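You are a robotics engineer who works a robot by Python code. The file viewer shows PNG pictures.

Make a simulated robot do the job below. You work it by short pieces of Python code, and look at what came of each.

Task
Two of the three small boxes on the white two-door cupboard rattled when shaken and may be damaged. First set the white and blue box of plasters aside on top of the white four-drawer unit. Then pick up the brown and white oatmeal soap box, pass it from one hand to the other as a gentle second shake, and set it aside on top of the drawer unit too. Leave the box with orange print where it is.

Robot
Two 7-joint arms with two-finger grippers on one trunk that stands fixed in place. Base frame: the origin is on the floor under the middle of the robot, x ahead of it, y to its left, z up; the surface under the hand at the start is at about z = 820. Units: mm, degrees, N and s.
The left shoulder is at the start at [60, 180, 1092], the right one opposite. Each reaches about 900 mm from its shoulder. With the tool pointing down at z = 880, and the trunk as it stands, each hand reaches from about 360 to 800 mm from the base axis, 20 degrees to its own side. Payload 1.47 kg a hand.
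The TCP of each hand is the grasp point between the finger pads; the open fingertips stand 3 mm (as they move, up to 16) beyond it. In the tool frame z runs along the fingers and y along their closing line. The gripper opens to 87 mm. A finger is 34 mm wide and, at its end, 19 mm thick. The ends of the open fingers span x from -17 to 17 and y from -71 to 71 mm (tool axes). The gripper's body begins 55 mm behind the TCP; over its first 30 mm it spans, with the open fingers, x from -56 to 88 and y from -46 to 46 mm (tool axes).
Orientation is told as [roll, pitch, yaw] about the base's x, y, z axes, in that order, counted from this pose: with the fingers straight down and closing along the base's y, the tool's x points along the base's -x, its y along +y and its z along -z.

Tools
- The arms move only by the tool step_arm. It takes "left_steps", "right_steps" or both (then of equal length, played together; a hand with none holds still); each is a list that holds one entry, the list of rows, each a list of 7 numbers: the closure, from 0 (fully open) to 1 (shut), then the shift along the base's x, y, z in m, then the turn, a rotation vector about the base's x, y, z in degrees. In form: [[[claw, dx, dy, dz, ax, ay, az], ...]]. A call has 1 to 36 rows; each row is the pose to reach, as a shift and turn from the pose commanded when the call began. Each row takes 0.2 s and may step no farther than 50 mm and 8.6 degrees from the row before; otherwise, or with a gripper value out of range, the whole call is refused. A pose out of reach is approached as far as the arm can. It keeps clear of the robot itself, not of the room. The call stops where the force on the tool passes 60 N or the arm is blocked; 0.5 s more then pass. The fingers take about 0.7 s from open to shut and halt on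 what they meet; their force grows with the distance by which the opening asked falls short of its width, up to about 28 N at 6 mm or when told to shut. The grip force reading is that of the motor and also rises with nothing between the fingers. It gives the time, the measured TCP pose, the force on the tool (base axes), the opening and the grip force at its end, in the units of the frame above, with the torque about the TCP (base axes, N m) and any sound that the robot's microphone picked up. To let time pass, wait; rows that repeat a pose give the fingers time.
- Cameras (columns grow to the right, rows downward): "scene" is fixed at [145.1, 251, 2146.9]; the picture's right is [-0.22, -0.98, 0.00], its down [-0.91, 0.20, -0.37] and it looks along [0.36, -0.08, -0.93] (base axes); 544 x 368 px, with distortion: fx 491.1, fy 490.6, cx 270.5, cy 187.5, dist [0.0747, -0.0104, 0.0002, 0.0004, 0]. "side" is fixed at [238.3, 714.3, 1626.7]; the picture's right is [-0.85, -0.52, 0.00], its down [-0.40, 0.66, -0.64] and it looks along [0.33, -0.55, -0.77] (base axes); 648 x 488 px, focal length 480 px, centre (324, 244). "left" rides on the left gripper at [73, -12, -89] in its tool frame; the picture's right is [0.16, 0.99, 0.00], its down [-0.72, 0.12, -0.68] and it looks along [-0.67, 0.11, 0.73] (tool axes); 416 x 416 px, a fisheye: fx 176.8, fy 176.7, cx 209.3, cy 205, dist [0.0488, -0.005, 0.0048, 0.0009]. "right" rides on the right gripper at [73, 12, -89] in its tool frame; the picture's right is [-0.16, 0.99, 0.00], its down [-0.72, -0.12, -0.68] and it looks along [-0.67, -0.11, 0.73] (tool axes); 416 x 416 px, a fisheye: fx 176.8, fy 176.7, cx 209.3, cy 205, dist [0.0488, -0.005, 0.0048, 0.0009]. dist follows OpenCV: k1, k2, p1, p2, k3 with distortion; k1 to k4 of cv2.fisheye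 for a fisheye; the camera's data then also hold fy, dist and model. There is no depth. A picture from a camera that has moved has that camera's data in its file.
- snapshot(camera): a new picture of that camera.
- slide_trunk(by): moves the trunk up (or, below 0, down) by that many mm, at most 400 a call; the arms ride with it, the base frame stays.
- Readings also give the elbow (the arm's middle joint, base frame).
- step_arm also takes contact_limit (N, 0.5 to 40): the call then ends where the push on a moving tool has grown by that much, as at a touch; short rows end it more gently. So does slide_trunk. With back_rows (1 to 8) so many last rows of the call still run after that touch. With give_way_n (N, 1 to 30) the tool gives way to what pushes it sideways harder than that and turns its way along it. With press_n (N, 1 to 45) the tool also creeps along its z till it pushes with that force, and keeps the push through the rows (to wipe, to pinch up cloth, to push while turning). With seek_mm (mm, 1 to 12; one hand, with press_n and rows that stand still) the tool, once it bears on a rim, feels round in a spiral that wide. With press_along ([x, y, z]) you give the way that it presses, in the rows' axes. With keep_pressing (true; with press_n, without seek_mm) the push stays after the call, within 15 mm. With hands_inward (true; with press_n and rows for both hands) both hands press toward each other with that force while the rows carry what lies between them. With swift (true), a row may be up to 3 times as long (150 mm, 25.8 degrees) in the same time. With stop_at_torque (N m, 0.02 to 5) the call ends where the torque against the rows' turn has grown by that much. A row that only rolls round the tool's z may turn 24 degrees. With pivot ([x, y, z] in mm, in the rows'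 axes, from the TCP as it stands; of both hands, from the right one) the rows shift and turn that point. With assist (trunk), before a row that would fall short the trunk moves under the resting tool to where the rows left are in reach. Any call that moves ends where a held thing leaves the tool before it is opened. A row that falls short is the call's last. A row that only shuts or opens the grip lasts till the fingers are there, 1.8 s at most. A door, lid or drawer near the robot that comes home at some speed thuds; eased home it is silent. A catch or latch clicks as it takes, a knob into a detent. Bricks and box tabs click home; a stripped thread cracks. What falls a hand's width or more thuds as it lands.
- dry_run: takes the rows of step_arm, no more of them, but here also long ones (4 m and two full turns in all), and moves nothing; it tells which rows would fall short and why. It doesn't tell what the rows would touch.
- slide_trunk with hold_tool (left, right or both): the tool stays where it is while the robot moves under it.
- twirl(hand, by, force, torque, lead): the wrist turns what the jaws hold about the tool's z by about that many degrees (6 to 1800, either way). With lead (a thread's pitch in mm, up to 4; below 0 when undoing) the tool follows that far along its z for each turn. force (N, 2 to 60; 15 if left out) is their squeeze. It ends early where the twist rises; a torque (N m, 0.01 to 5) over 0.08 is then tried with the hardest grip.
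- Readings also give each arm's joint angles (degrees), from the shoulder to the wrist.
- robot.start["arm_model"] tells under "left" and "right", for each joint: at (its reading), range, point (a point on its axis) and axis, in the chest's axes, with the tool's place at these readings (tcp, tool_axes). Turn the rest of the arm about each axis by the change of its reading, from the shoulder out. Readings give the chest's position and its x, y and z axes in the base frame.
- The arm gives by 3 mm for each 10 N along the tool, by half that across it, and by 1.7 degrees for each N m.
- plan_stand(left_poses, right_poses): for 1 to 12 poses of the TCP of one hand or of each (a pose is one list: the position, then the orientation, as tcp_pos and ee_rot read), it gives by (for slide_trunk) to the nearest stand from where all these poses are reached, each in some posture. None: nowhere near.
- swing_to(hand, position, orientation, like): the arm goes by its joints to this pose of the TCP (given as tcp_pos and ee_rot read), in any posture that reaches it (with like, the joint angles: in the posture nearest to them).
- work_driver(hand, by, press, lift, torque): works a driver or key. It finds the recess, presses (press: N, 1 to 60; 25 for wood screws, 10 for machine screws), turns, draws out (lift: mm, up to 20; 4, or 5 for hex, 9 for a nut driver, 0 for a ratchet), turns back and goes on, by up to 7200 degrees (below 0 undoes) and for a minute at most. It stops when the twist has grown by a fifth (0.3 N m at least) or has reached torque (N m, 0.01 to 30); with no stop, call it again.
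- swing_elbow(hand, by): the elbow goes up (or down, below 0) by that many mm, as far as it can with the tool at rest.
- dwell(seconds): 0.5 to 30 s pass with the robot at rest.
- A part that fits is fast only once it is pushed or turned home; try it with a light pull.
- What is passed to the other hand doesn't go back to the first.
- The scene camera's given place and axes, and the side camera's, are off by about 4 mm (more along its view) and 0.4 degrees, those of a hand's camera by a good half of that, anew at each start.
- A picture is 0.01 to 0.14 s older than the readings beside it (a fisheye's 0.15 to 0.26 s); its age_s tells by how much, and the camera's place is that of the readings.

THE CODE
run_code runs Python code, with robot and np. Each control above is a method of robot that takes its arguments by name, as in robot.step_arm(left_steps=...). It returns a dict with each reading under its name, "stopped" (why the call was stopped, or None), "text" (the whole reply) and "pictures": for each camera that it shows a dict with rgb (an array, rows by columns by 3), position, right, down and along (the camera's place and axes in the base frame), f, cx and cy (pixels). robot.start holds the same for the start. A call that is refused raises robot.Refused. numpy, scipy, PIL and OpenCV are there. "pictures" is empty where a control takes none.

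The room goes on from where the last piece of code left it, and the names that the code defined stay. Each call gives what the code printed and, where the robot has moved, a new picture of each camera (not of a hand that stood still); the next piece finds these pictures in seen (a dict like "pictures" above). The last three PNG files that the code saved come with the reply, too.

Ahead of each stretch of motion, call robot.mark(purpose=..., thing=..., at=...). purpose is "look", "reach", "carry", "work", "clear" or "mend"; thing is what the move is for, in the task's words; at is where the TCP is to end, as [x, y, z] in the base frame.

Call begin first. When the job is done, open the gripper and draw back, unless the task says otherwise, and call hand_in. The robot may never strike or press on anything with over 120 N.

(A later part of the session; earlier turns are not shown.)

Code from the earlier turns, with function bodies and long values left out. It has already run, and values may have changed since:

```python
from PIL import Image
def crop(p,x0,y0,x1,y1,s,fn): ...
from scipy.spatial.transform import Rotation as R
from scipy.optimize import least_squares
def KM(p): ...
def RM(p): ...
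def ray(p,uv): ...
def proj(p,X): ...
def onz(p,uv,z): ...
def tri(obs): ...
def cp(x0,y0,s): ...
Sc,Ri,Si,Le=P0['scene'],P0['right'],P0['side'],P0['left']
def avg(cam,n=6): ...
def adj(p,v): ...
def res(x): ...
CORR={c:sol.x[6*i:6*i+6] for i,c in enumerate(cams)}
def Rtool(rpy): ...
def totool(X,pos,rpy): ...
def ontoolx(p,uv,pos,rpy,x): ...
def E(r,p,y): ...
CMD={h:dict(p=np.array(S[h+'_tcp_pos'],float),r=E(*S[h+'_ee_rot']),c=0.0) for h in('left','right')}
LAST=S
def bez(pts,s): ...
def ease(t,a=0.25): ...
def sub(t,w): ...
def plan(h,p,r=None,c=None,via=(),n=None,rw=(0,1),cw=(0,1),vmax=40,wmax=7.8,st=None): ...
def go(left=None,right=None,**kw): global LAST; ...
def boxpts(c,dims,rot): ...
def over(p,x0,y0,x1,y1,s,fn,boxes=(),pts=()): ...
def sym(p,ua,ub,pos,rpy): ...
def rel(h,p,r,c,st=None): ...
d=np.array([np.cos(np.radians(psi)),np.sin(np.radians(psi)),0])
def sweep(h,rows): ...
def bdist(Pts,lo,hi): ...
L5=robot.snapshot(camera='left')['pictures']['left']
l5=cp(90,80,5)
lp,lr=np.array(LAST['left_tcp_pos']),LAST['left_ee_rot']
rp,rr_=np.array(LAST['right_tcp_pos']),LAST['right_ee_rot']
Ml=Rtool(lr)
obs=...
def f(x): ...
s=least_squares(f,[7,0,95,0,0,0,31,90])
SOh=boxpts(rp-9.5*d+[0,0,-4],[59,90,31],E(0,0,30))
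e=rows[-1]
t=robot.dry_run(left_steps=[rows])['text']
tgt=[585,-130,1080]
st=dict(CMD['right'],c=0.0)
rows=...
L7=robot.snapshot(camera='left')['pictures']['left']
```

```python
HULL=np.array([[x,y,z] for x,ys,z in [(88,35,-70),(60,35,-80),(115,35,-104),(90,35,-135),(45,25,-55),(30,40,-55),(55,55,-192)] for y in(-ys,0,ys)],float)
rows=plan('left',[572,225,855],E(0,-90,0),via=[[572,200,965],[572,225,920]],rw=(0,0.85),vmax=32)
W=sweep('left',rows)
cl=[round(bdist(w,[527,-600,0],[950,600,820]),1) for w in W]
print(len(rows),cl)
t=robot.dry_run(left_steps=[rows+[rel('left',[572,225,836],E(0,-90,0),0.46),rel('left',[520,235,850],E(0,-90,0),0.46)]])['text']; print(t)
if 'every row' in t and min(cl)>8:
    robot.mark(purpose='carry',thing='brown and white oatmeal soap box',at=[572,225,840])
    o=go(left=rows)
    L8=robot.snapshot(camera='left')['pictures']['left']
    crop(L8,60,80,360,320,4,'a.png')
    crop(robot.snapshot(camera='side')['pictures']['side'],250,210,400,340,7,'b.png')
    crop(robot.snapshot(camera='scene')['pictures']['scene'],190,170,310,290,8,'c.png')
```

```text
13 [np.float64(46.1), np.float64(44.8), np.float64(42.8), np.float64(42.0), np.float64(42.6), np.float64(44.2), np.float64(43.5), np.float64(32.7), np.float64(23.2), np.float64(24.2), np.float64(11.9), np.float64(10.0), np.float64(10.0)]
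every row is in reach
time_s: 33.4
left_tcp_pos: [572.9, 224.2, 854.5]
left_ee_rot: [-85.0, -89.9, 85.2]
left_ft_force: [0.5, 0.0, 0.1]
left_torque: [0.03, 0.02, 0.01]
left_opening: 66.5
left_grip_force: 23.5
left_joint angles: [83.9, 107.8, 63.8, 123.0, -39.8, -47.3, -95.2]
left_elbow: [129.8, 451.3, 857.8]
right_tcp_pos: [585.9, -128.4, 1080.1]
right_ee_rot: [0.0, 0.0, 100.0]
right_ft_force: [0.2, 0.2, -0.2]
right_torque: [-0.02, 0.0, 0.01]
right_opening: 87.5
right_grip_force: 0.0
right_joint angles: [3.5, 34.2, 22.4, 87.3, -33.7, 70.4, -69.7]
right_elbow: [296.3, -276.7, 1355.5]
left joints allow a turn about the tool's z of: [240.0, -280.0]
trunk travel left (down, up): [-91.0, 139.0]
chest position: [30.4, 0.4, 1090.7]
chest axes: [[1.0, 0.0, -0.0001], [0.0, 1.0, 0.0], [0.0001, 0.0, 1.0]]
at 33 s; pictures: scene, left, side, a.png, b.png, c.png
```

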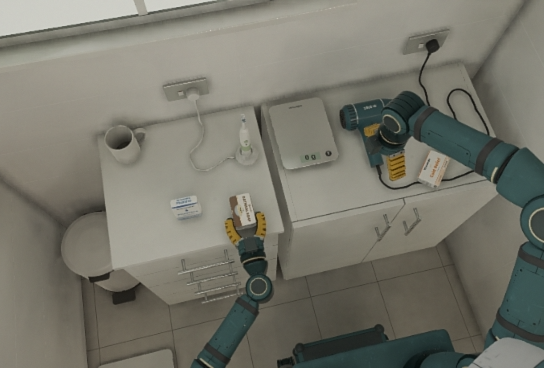

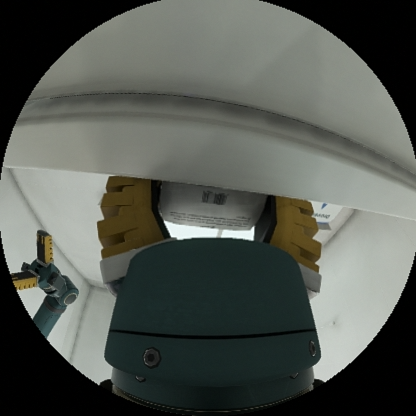

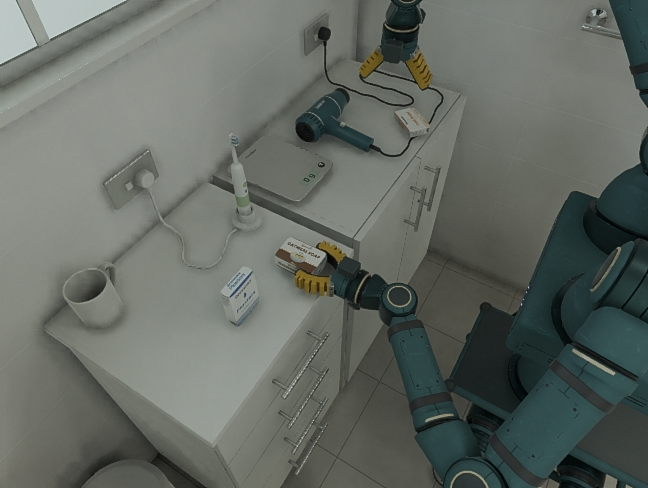

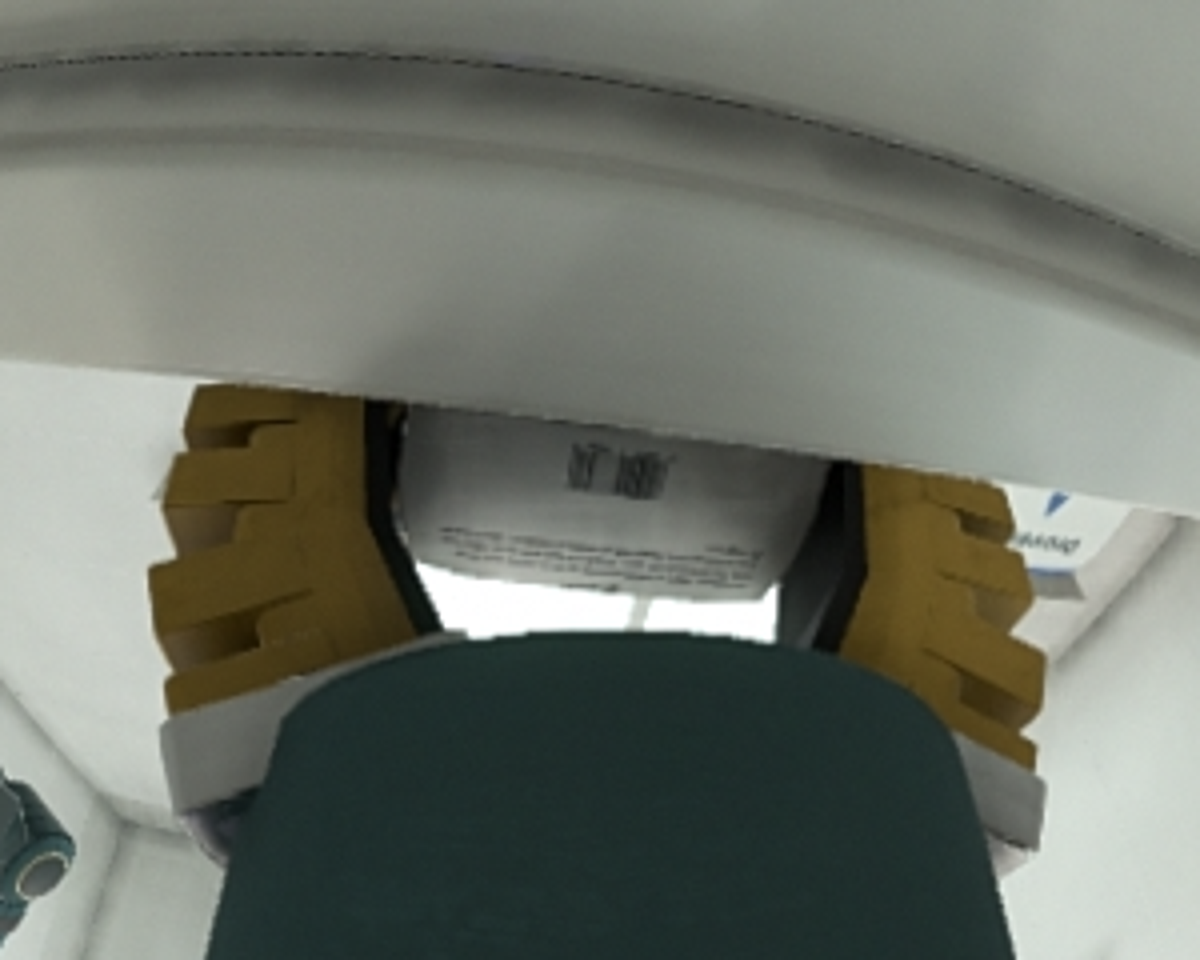

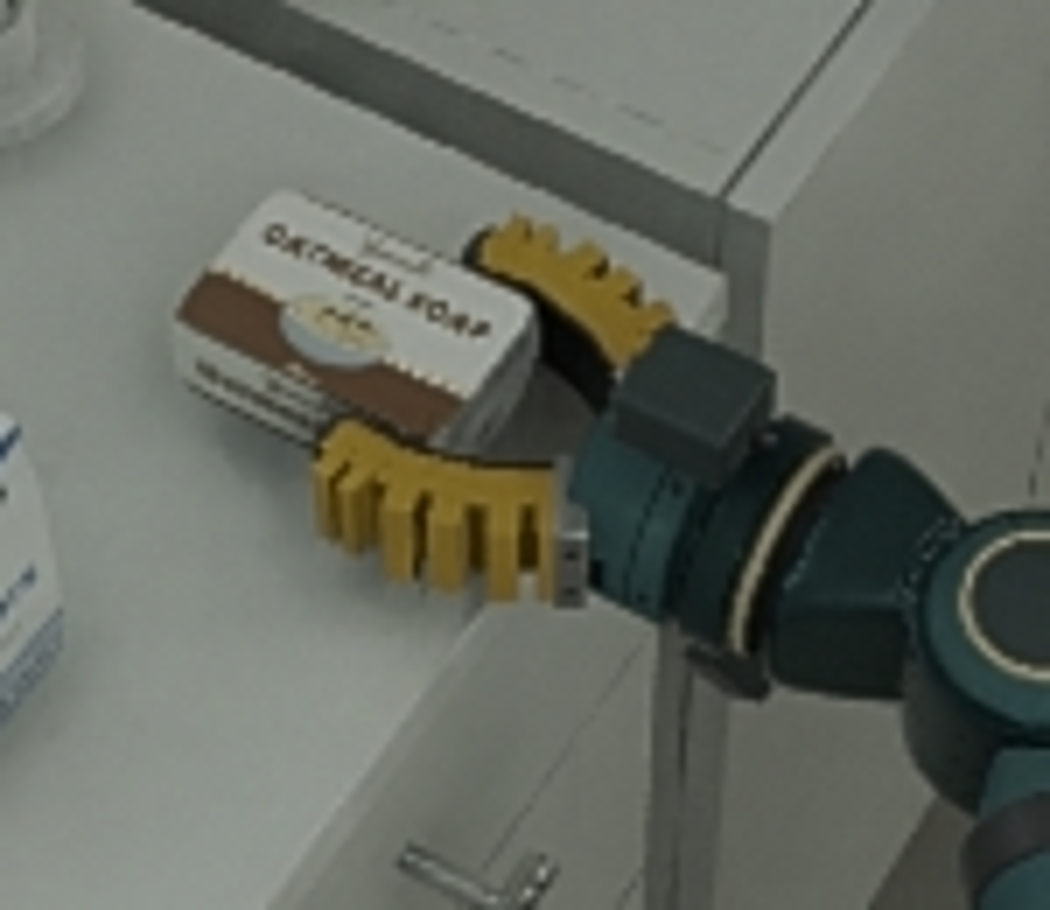

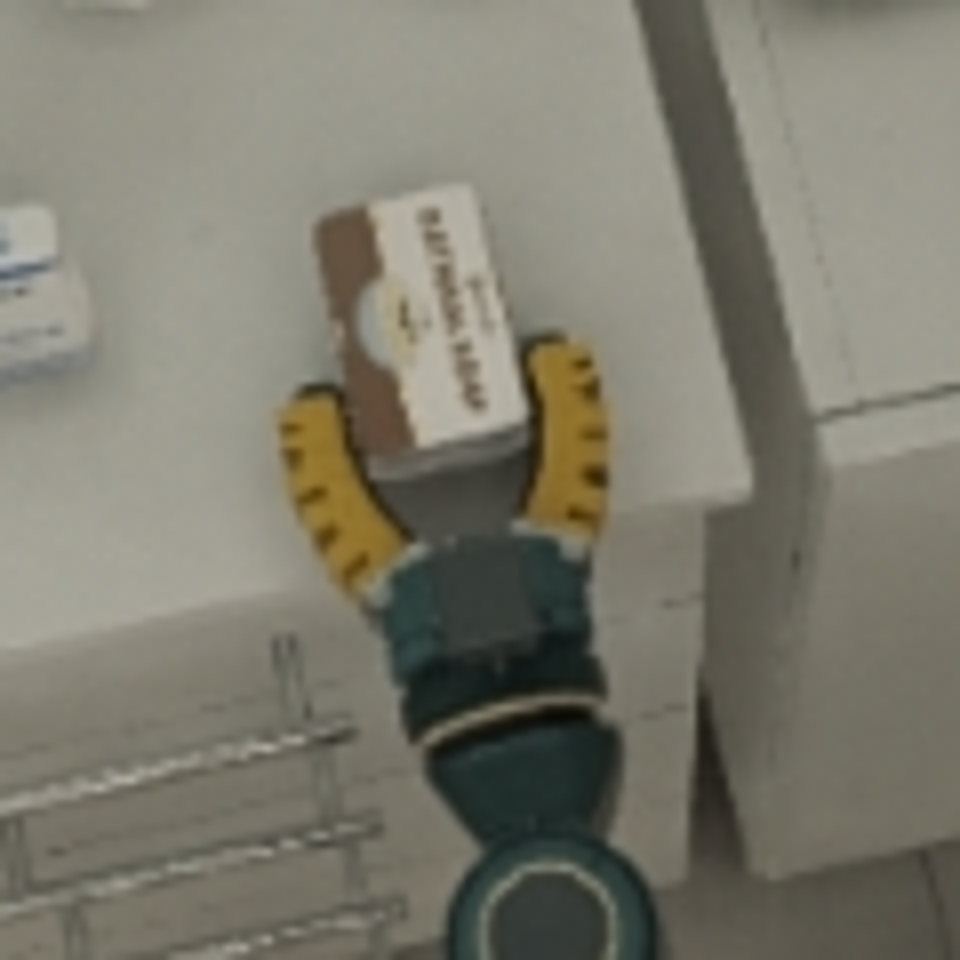

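```python
l8=cp(60,80,4)
for uv in [(100,368),(600,428),(1100,503)]: print('edge',onz(L8,l8(*uv),819).round(1))
c=CMD['left']['c']
rows=[[c,0,0,-0.0025*i,0,0,0] for i in range(1,10)]
o=go(left=rows,contact_limit=3)
crop(robot.snapshot(camera='side')['pictures']['side'],250,210,400,340,7,'b.png')
```

```text
edge [534.3 166.  819. ]
edge [533.2 216.9 819. ]
edge [533.1 277.  819. ]
time_s: 35.6
left_tcp_pos: [572.1, 225.3, 839.0]
left_ee_rot: [-152.4, -89.8, 152.5]
left_ft_force: [-0.1, 0.0, 0.7]
left_torque: [0.0, -0.04, 0.0]
left_opening: 66.5
left_grip_force: 22.5
left_joint angles: [81.4, 103.7, 59.5, 121.1, -43.9, -50.4, -87.0]
left_elbow: [143.1, 465.8, 873.5]
right_tcp_pos: [585.7, -128.4, 1079.9]
right_ee_rot: [0.0, 0.0, 100.0]
right_ft_force: [0.1, 0.5, -0.2]
right_torque: [0.01, 0.04, -0.01]
right_opening: 87.5
right_grip_force: 0.1
right_joint angles: [3.5, 34.1, 22.4, 87.2, -33.7, 70.5, -69.7]
right_elbow: [293.7, -276.4, 1355.8]
left joints allow a turn about the tool's z of: [240.0, -270.0]
trunk travel left (down, up): [-91.0, 139.0]
chest position: [30.5, 0.1, 1090.9]
chest axes: [[1.0, 0.0, 0.0001], [0.0, 1.0, 0.0], [-0.0001, 0.0, 1.0]]
stopped in row 9 (left hand): the force on the tool changed by as much as was asked; the commanded pose now lies on the row's line, as far along as the tool got
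at 36 s; pictures: scene, left, side, b.png
```

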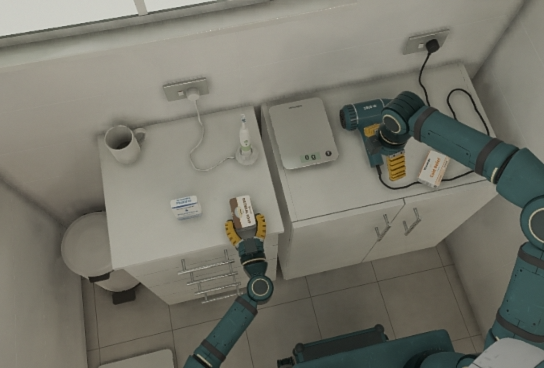

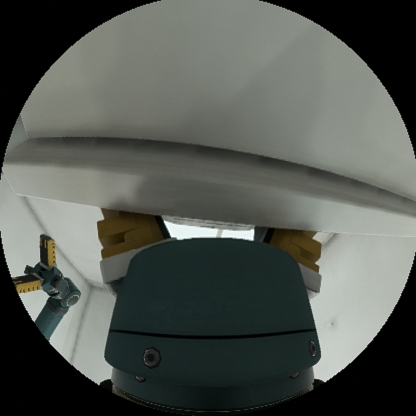

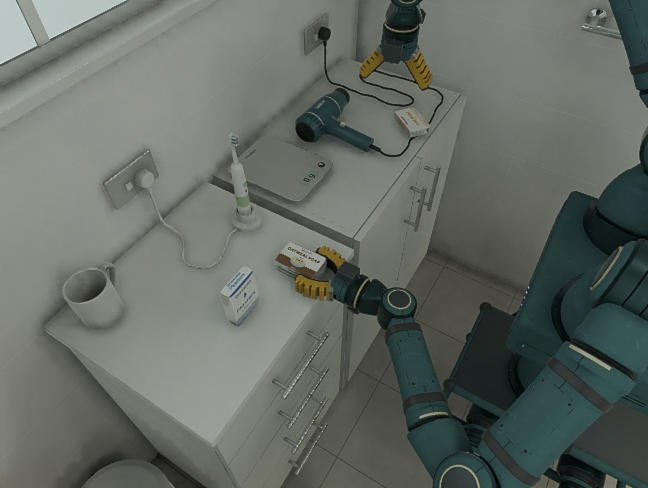

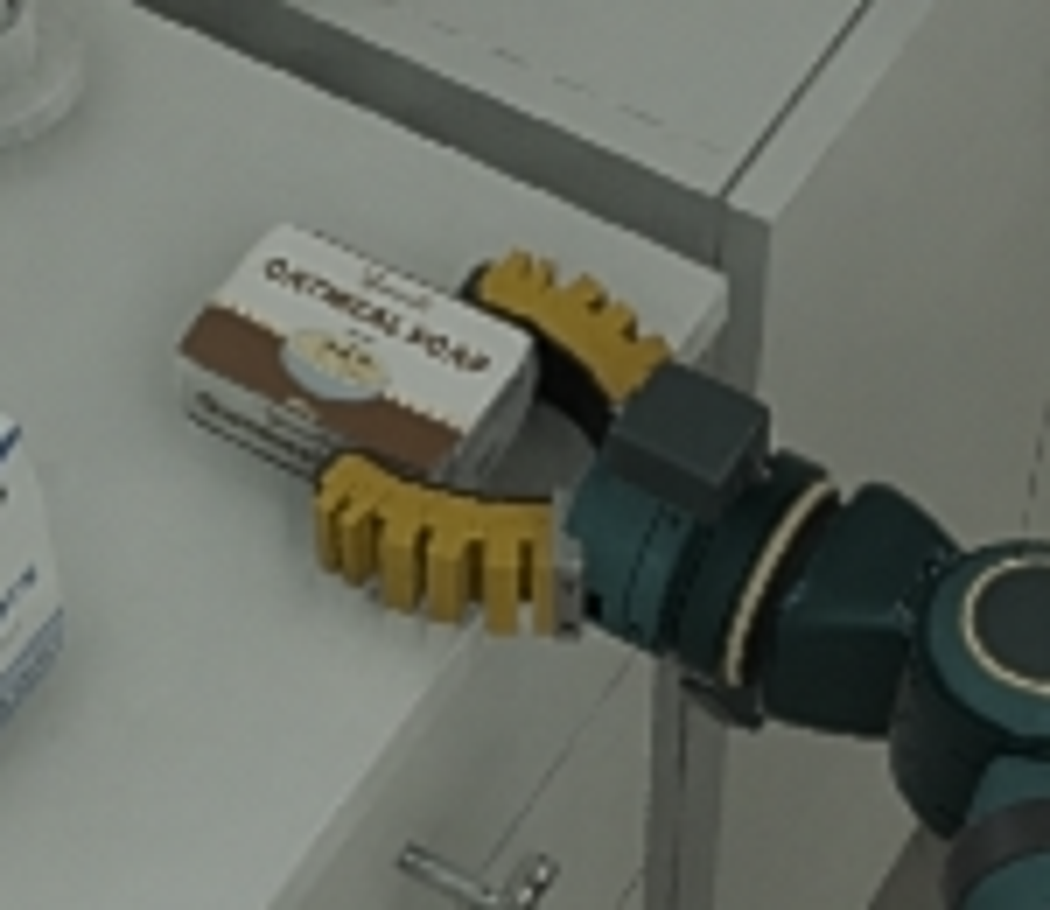

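```python
CMD['left'].update(p=np.array([572,225,839.]),r=E(0,-90,0))
st=dict(CMD['left'],c=0.0)
for tgt,rot in [([475,245,880],E(0,-90,-20)),([490,245,880],E(0,-90,-20)),([505,240,870],E(0,-90,-10))]:
    rows=[[0.2,0,0,0,0,0,0],[0.0,0,0,0,0,0,0]]+plan('left',tgt,rot,via=[[525,225,856]],rw=(0.3,1),st=st,vmax=30)
    t=robot.dry_run(left_steps=[rows])['text']; print(tgt,t)
    if 'every row' in t:
        robot.mark(purpose='clear',thing='brown and white oatmeal soap box',at=tgt)
        o=go(left=rows); break
Sf=robot.snapshot(camera='scene')['pictures']['scene']; Df=robot.snapshot(camera='side')['pictures']['side']
crop(Df,180,200,400,350,5,'b.png')
Image.fromarray(np.vstack([Sc['rgb'][50:290,80:520],Sf['rgb'][50:290,80:520]])).resize((1100,1200),Image.BICUBIC).save('a.png')
```

```text
[475, 245, 880] every row is in reach
time_s: 38.4
left_tcp_pos: [475.5, 243.8, 879.5]
left_ee_rot: [-60.3, -89.9, 40.9]
left_ft_force: [0.3, -0.6, 1.2]
left_torque: [0.02, 0.0, -0.02]
left_opening: 87.1
left_grip_force: 0.1
left_joint angles: [99.8, 91.4, 60.4, 134.6, -52.5, -23.8, -74.3]
left_elbow: [29.7, 512.5, 939.3]
right_tcp_pos: [584.6, -128.7, 1080.9]
right_ee_rot: [0.1, -0.1, 100.1]
right_ft_force: [-0.8, -0.1, -0.2]
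right_torque: [0.0, -0.01, -0.01]
right_opening: 87.5
right_grip_force: 0.0
right_joint angles: [3.4, 34.1, 22.5, 87.2, -33.7, 70.6, -69.7]
right_elbow: [293.7, -276.4, 1355.8]
left joints allow a turn about the tool's z of: [170.0, -350.0]
trunk travel left (down, up): [-91.0, 139.0]
chest position: [30.5, 0.1, 1090.4]
chest axes: [[1.0, 0.0, 0.0001], [0.0, 1.0, 0.0], [-0.0001, 0.0, 1.0]]
at 38 s; pictures: scene, left, side, b.png, a.png
```

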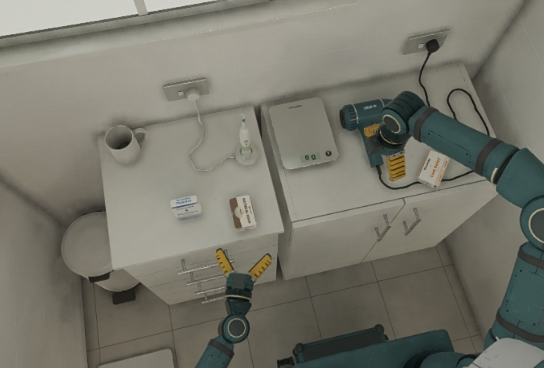

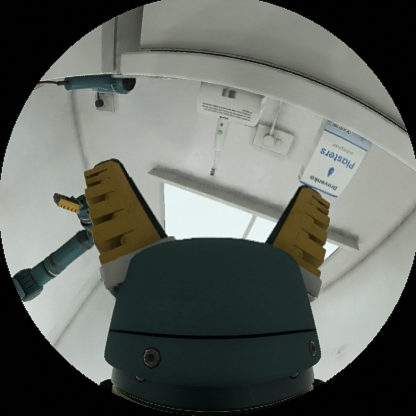

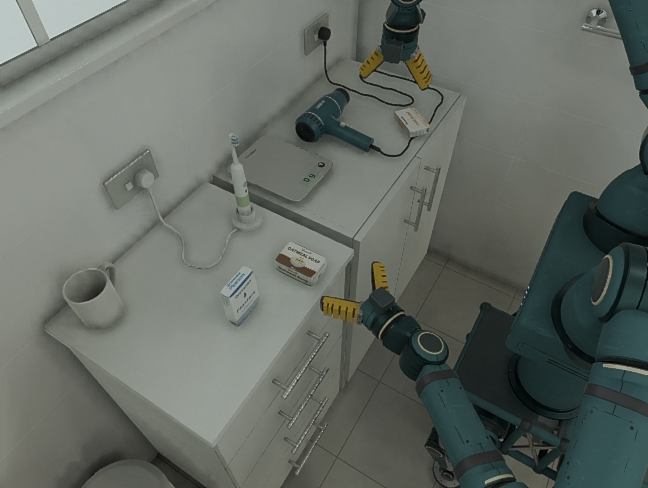

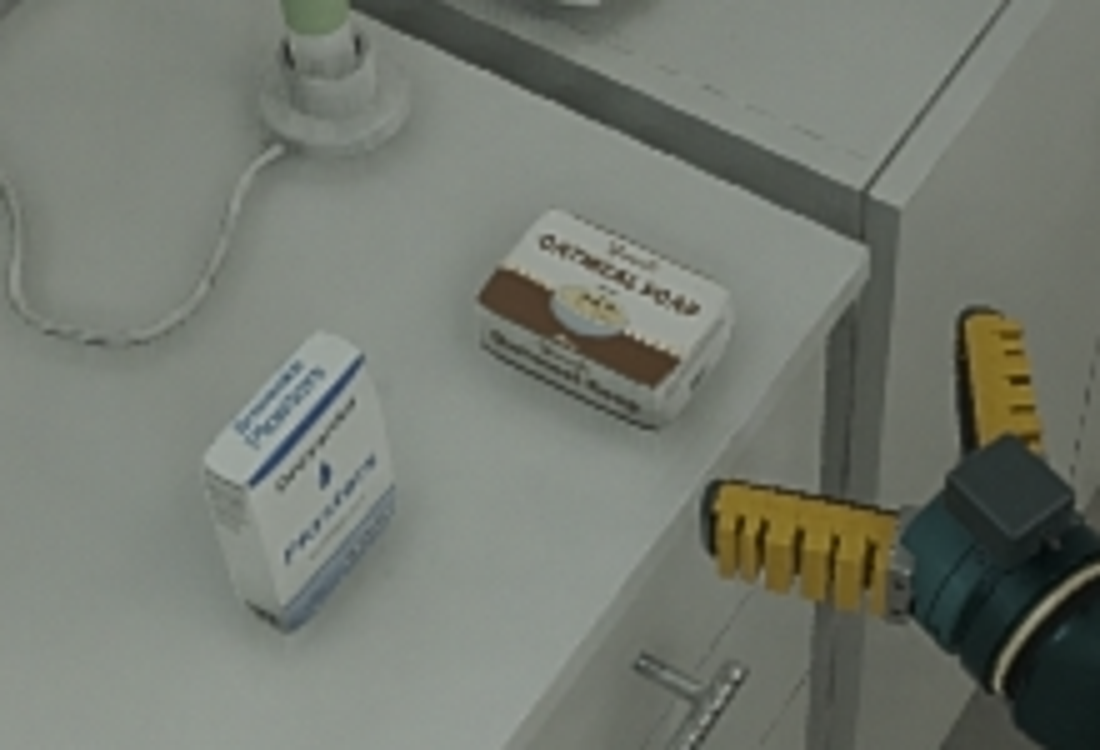

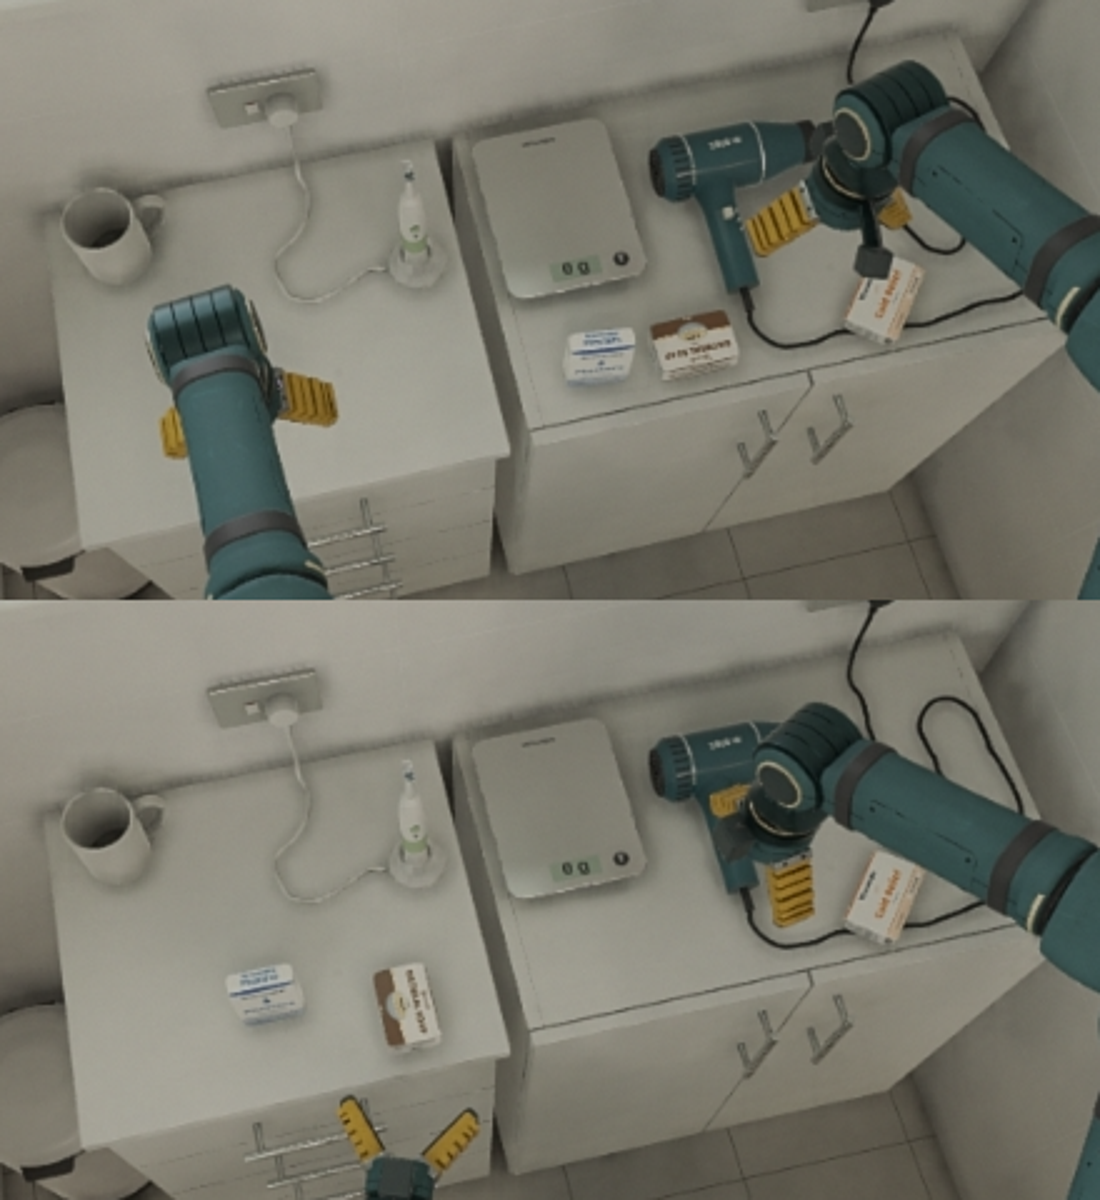

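Request:
hand_in()

```text
Handed in.
```

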